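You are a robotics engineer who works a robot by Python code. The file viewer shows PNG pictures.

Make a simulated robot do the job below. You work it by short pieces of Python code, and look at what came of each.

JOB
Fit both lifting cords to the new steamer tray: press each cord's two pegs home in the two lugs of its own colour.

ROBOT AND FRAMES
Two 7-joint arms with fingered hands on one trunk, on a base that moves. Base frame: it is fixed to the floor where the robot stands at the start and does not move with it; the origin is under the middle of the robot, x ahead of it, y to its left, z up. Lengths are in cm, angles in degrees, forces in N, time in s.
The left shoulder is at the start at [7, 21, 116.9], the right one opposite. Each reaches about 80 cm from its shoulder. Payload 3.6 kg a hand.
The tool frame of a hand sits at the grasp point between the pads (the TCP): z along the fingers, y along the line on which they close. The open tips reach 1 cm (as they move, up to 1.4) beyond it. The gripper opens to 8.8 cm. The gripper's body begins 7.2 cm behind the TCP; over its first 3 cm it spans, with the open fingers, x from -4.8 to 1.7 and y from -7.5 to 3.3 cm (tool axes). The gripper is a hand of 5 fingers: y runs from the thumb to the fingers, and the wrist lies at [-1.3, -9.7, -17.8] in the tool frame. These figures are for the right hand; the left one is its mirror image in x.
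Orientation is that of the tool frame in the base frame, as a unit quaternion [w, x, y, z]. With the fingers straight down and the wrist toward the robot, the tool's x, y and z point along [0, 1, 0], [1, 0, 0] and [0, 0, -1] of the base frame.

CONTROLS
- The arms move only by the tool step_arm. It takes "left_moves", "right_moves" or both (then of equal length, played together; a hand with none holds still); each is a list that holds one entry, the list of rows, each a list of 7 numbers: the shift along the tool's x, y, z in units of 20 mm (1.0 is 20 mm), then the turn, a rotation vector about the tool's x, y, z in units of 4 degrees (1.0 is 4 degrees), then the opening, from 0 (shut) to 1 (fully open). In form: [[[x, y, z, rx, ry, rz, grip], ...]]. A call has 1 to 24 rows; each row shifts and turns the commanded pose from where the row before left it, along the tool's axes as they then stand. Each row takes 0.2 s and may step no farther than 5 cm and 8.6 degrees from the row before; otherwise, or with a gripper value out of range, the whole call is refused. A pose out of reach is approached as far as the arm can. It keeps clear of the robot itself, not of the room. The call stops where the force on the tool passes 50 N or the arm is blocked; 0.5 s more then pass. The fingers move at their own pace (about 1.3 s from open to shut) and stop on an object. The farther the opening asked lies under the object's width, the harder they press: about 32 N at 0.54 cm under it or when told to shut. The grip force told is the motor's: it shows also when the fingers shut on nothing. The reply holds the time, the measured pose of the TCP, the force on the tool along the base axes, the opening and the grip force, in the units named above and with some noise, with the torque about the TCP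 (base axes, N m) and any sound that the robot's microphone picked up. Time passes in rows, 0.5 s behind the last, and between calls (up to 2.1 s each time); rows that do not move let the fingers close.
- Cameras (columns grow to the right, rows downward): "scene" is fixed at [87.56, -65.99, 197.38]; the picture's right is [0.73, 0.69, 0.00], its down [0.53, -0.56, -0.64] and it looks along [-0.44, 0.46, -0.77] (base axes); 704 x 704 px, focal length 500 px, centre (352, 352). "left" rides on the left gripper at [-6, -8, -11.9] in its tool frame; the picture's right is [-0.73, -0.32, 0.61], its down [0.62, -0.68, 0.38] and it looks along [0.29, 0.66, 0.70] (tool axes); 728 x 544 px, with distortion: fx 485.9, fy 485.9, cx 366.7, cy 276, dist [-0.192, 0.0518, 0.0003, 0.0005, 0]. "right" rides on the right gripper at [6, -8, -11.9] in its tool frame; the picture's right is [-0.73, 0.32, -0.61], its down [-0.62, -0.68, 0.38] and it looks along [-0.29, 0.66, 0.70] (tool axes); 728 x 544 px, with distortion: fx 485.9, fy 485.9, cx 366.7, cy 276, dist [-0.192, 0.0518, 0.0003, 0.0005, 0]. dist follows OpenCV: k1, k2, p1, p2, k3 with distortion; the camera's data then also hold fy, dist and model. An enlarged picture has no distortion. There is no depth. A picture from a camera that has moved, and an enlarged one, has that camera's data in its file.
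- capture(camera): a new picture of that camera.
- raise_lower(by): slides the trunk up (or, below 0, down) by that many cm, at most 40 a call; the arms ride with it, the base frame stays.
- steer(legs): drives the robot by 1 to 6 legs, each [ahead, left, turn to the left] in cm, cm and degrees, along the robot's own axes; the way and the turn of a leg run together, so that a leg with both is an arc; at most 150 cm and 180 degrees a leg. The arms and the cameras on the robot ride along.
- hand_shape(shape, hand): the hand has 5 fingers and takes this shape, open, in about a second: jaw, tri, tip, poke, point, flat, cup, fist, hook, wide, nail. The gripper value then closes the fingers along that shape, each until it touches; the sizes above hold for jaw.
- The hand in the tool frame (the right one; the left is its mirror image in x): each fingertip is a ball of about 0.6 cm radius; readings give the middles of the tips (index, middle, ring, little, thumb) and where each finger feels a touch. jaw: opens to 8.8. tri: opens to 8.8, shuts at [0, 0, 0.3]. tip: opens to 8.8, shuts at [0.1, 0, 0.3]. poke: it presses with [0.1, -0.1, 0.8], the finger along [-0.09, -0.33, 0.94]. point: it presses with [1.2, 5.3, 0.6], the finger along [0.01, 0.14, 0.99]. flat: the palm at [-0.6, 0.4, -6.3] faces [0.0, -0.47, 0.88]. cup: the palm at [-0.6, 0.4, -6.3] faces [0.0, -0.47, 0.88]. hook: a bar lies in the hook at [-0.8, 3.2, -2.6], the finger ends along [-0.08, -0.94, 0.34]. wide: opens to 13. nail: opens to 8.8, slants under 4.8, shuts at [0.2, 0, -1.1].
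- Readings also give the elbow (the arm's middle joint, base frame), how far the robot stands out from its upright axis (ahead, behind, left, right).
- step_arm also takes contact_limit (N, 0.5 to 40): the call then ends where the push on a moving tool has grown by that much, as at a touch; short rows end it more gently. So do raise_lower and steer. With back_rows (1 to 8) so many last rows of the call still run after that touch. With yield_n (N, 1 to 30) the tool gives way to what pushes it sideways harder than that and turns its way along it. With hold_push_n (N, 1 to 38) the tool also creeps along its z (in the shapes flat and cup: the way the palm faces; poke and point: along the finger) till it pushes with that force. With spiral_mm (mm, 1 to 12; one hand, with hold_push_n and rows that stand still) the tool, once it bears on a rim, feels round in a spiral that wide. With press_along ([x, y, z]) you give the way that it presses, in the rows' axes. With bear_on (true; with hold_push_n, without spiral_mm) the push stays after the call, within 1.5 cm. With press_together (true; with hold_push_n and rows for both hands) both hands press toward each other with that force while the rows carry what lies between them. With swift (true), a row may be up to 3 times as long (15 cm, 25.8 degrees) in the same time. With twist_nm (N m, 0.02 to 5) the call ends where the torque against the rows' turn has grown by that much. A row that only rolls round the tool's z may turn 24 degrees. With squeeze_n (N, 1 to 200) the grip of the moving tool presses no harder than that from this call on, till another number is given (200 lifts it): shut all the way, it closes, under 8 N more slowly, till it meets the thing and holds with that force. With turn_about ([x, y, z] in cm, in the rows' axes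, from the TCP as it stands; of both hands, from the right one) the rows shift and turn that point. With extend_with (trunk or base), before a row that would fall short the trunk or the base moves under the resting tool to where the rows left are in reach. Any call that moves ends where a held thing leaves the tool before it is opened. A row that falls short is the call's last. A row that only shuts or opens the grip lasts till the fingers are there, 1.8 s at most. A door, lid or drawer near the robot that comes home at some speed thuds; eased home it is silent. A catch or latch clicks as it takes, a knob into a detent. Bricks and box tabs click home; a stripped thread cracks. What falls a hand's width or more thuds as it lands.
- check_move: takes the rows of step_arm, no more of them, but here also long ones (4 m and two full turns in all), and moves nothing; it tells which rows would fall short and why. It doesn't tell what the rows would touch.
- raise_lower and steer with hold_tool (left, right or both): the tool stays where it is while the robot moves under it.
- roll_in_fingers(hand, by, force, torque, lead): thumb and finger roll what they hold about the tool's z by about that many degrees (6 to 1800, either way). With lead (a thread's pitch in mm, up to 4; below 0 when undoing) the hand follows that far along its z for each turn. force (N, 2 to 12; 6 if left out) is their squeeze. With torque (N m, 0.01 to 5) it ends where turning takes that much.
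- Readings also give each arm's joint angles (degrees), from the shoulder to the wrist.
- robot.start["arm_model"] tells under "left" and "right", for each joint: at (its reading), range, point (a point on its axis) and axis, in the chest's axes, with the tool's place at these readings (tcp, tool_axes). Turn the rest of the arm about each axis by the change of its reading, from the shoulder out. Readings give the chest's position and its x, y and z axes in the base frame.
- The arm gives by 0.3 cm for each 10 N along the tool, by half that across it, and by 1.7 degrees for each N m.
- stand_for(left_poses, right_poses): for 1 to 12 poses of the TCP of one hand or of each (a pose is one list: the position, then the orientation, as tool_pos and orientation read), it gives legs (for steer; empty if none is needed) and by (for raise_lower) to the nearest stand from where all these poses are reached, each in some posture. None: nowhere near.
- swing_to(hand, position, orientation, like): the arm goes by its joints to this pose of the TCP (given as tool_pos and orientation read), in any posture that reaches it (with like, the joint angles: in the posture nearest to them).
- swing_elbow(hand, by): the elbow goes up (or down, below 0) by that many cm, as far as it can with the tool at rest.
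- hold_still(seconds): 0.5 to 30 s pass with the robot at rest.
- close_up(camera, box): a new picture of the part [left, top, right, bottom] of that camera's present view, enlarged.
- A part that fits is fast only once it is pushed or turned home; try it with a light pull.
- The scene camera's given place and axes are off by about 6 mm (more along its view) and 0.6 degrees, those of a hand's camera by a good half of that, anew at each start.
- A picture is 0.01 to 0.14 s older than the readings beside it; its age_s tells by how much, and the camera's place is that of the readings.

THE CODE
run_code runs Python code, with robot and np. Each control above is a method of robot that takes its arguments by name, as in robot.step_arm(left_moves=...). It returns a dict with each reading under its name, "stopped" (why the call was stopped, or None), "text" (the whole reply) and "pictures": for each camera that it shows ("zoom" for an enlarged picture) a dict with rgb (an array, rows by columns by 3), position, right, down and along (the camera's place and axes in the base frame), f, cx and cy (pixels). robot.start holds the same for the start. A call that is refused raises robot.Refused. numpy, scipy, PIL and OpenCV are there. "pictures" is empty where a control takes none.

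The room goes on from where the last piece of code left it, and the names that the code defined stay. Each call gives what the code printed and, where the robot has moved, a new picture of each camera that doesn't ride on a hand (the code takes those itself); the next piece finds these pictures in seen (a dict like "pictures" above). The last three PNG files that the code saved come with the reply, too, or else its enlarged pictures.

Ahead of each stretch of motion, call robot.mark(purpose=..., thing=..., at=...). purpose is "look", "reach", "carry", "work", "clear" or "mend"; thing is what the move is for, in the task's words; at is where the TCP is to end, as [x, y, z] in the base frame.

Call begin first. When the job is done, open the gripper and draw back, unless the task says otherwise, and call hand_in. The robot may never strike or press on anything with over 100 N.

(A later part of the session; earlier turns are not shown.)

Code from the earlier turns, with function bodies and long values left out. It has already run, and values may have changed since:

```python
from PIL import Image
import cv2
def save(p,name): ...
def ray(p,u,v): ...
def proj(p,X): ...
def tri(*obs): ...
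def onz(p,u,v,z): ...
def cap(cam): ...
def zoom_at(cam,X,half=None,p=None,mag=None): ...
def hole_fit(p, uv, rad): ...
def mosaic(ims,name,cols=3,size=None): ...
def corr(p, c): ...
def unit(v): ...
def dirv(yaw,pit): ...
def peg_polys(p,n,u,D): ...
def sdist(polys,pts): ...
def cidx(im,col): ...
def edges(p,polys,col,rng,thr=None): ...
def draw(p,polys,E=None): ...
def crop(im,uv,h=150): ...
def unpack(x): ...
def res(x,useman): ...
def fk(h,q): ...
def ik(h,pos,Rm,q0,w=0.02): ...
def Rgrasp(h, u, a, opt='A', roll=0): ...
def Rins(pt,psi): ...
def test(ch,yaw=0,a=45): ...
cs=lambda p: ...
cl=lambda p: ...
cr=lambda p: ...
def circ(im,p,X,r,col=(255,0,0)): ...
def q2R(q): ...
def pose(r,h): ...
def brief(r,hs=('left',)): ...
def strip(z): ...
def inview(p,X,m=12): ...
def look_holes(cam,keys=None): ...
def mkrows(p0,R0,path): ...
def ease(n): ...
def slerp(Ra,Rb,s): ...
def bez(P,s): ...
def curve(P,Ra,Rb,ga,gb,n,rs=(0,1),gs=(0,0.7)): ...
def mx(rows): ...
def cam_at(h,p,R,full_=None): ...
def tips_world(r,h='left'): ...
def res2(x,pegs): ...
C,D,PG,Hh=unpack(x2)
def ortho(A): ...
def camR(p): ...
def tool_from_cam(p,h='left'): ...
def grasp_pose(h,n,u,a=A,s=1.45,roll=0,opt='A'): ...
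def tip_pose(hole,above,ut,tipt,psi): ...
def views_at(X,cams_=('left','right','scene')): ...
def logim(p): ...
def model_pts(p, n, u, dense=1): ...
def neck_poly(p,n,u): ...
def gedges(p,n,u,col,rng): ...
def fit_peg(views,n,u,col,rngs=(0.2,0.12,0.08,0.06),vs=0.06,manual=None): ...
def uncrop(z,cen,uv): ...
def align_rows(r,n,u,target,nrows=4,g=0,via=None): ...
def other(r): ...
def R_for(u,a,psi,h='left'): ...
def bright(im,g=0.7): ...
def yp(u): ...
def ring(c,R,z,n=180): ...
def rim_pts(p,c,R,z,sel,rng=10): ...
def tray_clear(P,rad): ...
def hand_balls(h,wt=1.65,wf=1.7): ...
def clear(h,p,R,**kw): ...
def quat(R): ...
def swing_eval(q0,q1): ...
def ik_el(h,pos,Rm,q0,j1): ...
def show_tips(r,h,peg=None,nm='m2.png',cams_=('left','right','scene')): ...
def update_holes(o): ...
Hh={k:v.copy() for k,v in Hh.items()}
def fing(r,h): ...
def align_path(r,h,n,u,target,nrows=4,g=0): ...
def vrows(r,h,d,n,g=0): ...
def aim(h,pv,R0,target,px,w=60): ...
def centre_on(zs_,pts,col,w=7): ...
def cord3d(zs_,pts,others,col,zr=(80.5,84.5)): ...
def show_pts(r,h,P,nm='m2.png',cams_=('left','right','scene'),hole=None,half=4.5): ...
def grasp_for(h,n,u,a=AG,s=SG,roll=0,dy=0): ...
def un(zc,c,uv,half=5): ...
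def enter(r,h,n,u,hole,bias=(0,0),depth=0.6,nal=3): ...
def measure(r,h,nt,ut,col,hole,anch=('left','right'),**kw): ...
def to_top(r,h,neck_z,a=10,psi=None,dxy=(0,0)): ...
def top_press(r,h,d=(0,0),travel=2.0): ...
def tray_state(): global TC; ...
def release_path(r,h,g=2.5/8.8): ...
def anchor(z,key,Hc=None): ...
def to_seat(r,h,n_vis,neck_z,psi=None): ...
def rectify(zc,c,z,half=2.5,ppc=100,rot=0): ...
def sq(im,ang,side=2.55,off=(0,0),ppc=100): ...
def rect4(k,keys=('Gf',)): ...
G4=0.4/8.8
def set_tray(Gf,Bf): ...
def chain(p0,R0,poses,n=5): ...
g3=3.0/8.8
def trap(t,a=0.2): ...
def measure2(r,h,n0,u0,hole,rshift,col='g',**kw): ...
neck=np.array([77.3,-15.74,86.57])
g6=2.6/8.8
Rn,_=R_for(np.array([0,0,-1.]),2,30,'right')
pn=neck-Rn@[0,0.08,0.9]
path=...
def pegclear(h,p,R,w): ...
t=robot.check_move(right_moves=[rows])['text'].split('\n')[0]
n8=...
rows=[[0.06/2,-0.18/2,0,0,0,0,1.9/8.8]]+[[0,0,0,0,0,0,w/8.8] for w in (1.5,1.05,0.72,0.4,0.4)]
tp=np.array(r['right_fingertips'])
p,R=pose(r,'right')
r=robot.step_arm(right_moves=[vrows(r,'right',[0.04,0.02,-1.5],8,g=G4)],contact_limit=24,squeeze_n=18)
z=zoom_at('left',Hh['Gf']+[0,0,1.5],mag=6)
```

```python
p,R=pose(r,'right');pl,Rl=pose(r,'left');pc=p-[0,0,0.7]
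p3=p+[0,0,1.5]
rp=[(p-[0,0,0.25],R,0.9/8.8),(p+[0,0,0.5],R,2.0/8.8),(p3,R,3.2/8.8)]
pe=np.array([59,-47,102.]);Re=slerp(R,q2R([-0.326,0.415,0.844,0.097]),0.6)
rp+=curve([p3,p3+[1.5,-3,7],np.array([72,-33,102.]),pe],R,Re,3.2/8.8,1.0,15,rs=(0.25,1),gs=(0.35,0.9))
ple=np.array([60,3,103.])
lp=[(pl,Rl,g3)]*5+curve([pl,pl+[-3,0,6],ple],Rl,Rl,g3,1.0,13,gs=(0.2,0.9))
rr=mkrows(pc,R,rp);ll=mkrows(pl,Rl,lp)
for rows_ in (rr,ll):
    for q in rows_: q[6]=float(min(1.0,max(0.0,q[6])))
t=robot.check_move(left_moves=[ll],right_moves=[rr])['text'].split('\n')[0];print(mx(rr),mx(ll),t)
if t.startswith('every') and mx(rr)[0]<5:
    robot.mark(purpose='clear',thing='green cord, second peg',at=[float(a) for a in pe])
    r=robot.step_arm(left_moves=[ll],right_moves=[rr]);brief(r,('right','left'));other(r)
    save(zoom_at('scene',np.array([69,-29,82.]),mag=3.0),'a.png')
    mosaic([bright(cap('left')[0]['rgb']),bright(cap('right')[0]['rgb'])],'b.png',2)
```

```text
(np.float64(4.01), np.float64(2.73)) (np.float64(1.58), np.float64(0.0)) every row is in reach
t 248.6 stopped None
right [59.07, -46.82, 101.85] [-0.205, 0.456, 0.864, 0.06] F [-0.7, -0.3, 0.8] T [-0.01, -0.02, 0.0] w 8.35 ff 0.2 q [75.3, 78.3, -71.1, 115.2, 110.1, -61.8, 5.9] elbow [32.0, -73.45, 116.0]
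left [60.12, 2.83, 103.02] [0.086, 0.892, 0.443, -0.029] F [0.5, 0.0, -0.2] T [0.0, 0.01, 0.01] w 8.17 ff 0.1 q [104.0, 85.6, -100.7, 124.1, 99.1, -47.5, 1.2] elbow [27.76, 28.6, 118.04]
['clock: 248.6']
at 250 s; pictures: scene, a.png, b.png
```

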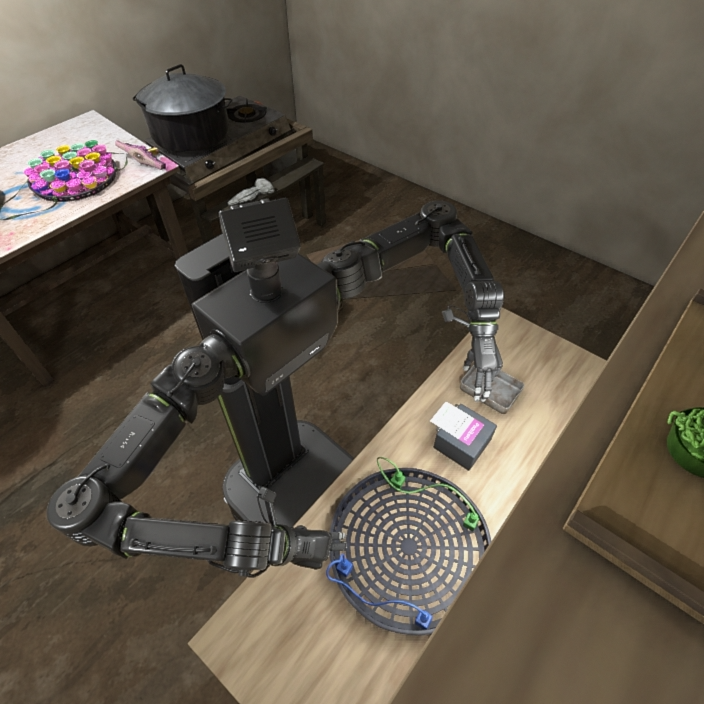

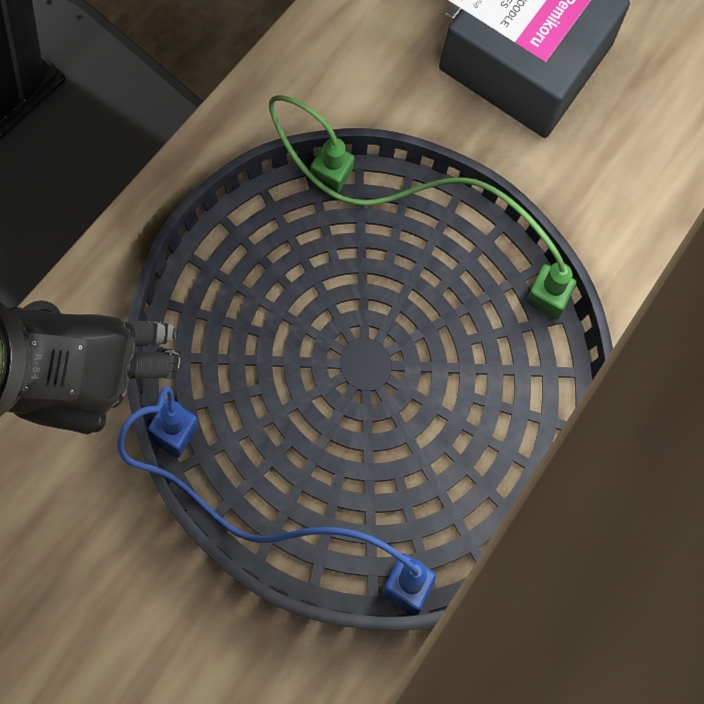

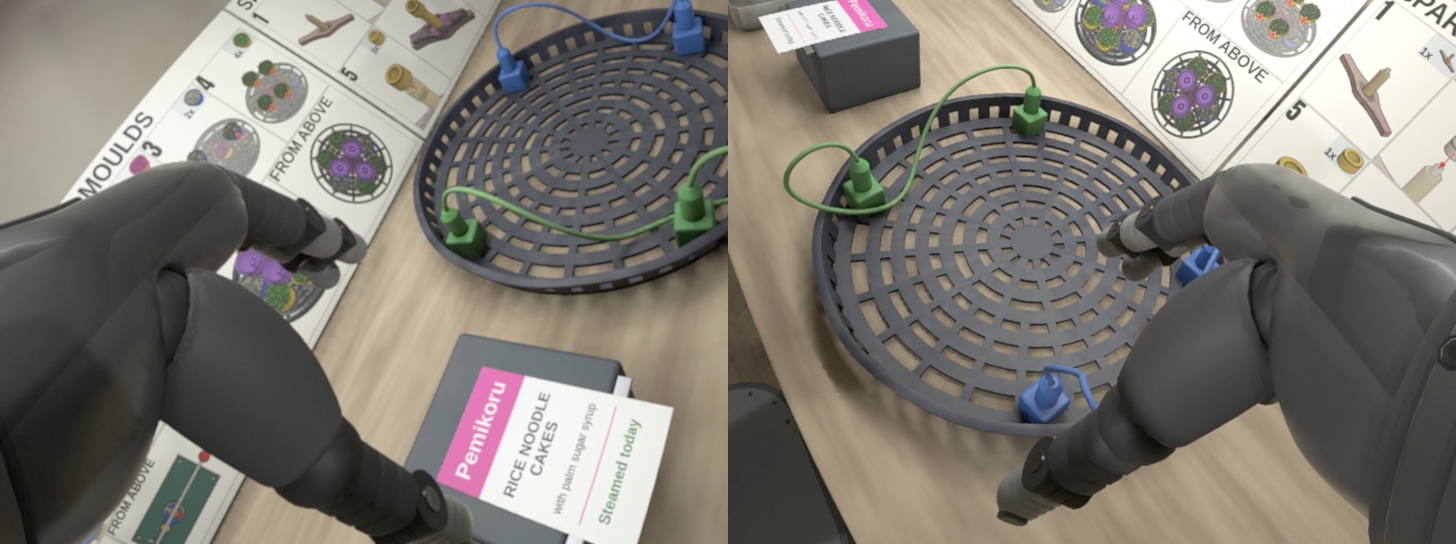

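```python
ims=[]
for cam in ('left','right'):
    pc_,_=cap(cam)
    for k in ('Gn','Gf','Bn','Bf'):
        X=Hh[k]+[0,0,0.8]
        z=zoom_at(cam,X,p=pc_,mag=6);zc=corr(z,C[cam]);pxcm=z['f']/((X-z['position'])@z['along'])
        ims.append(cv2.resize(crop(bright(z['rgb']),proj(zc,X),int(min(270,3.2*pxcm))),(450,450),interpolation=cv2.INTER_CUBIC))
mosaic(ims,'a.png',4)
ims=[sq(rectify(cs(zoom_at('scene',Hh[k],mag=6)),Hh[k],83.05),11.5) for k in ('Gn','Gf','Bn','Bf')];mosaic(ims,'b.png',4);tray_state()
s0=np.asarray(robot.start['pictures']['scene']['rgb']);s1=np.asarray(cap('scene')[0]['rgb'])
mosaic([cv2.resize(s[330:680,290:640].astype(np.uint8),(800,800),interpolation=cv2.INTER_CUBIC) for s in (s0,s1)],'c.png',2)
```

```text
tray shift [1.57 0.62] 1.69
at 257 s; pictures: a.png, b.png, c.png
```

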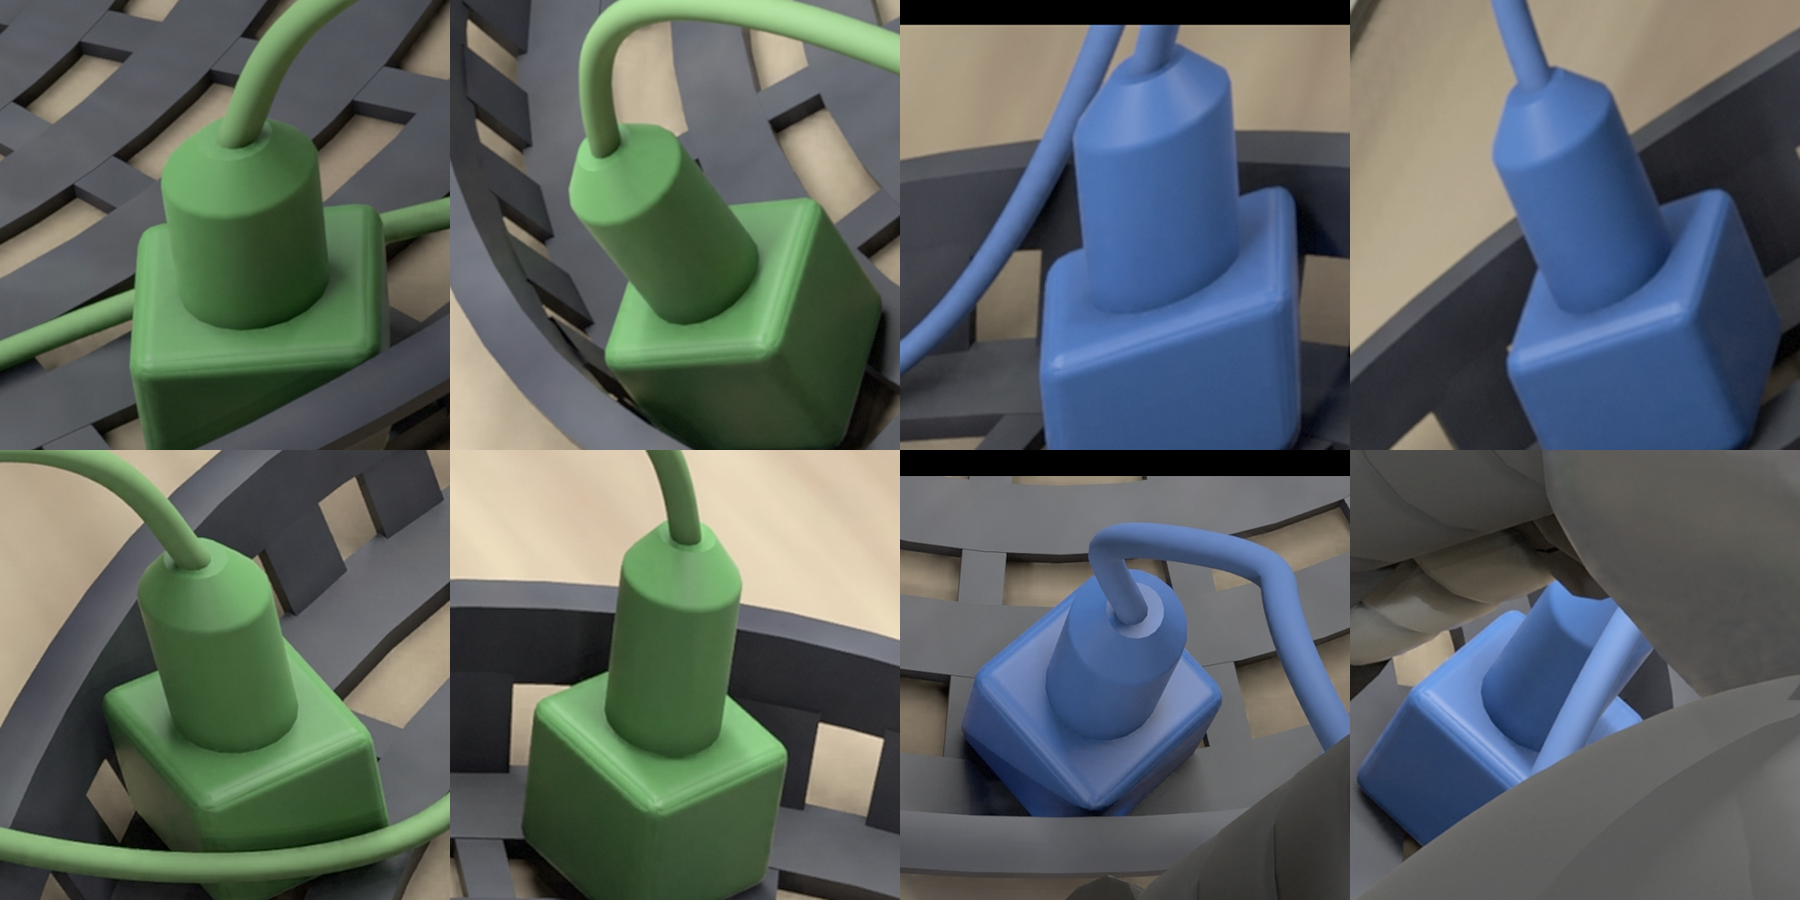

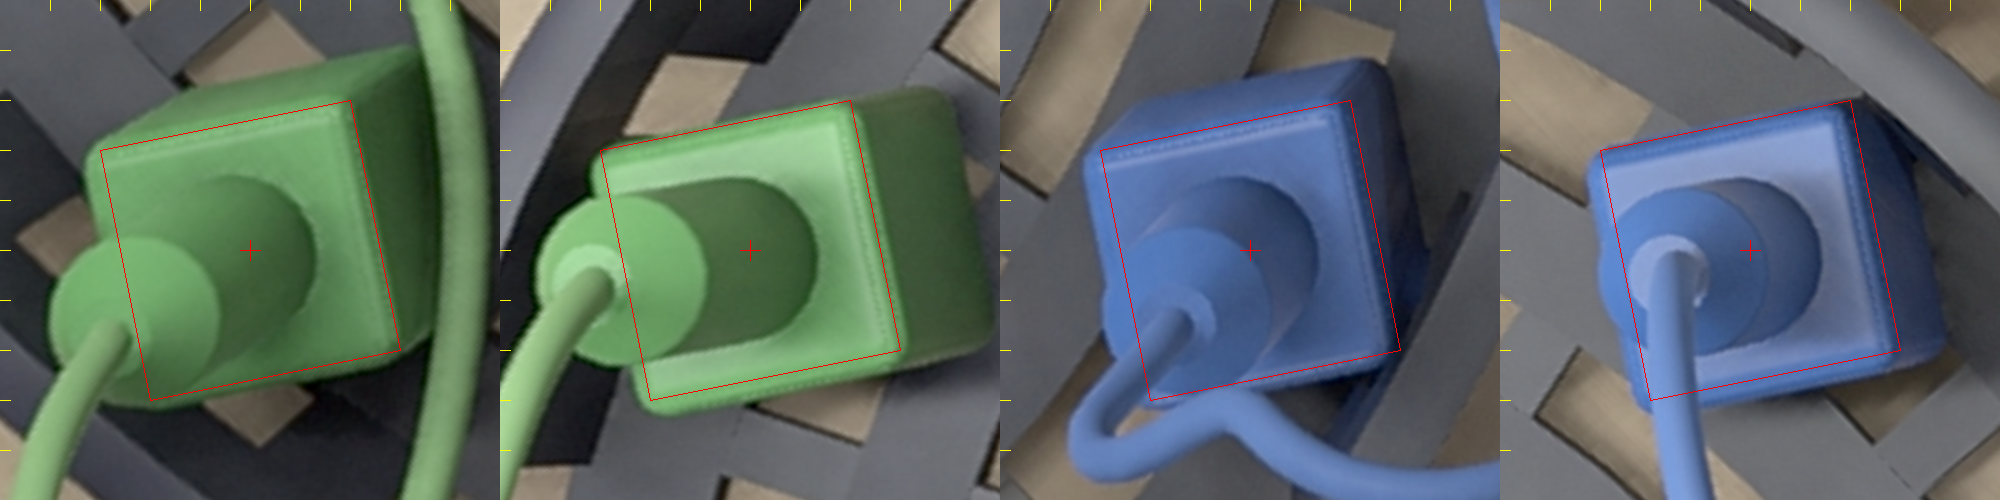

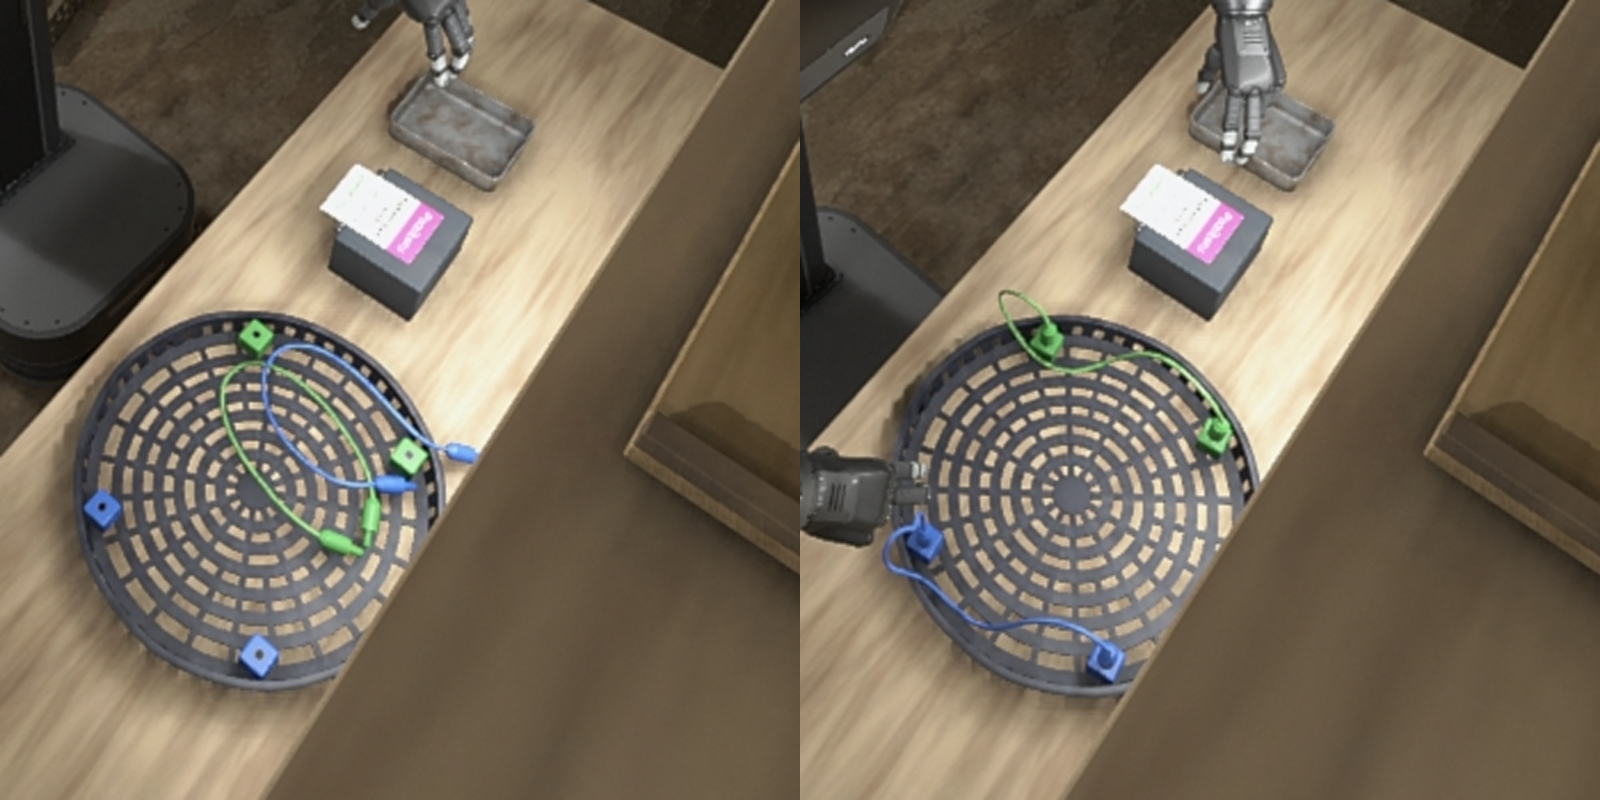

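Request:
hand_in()

```text
Handed in.
```

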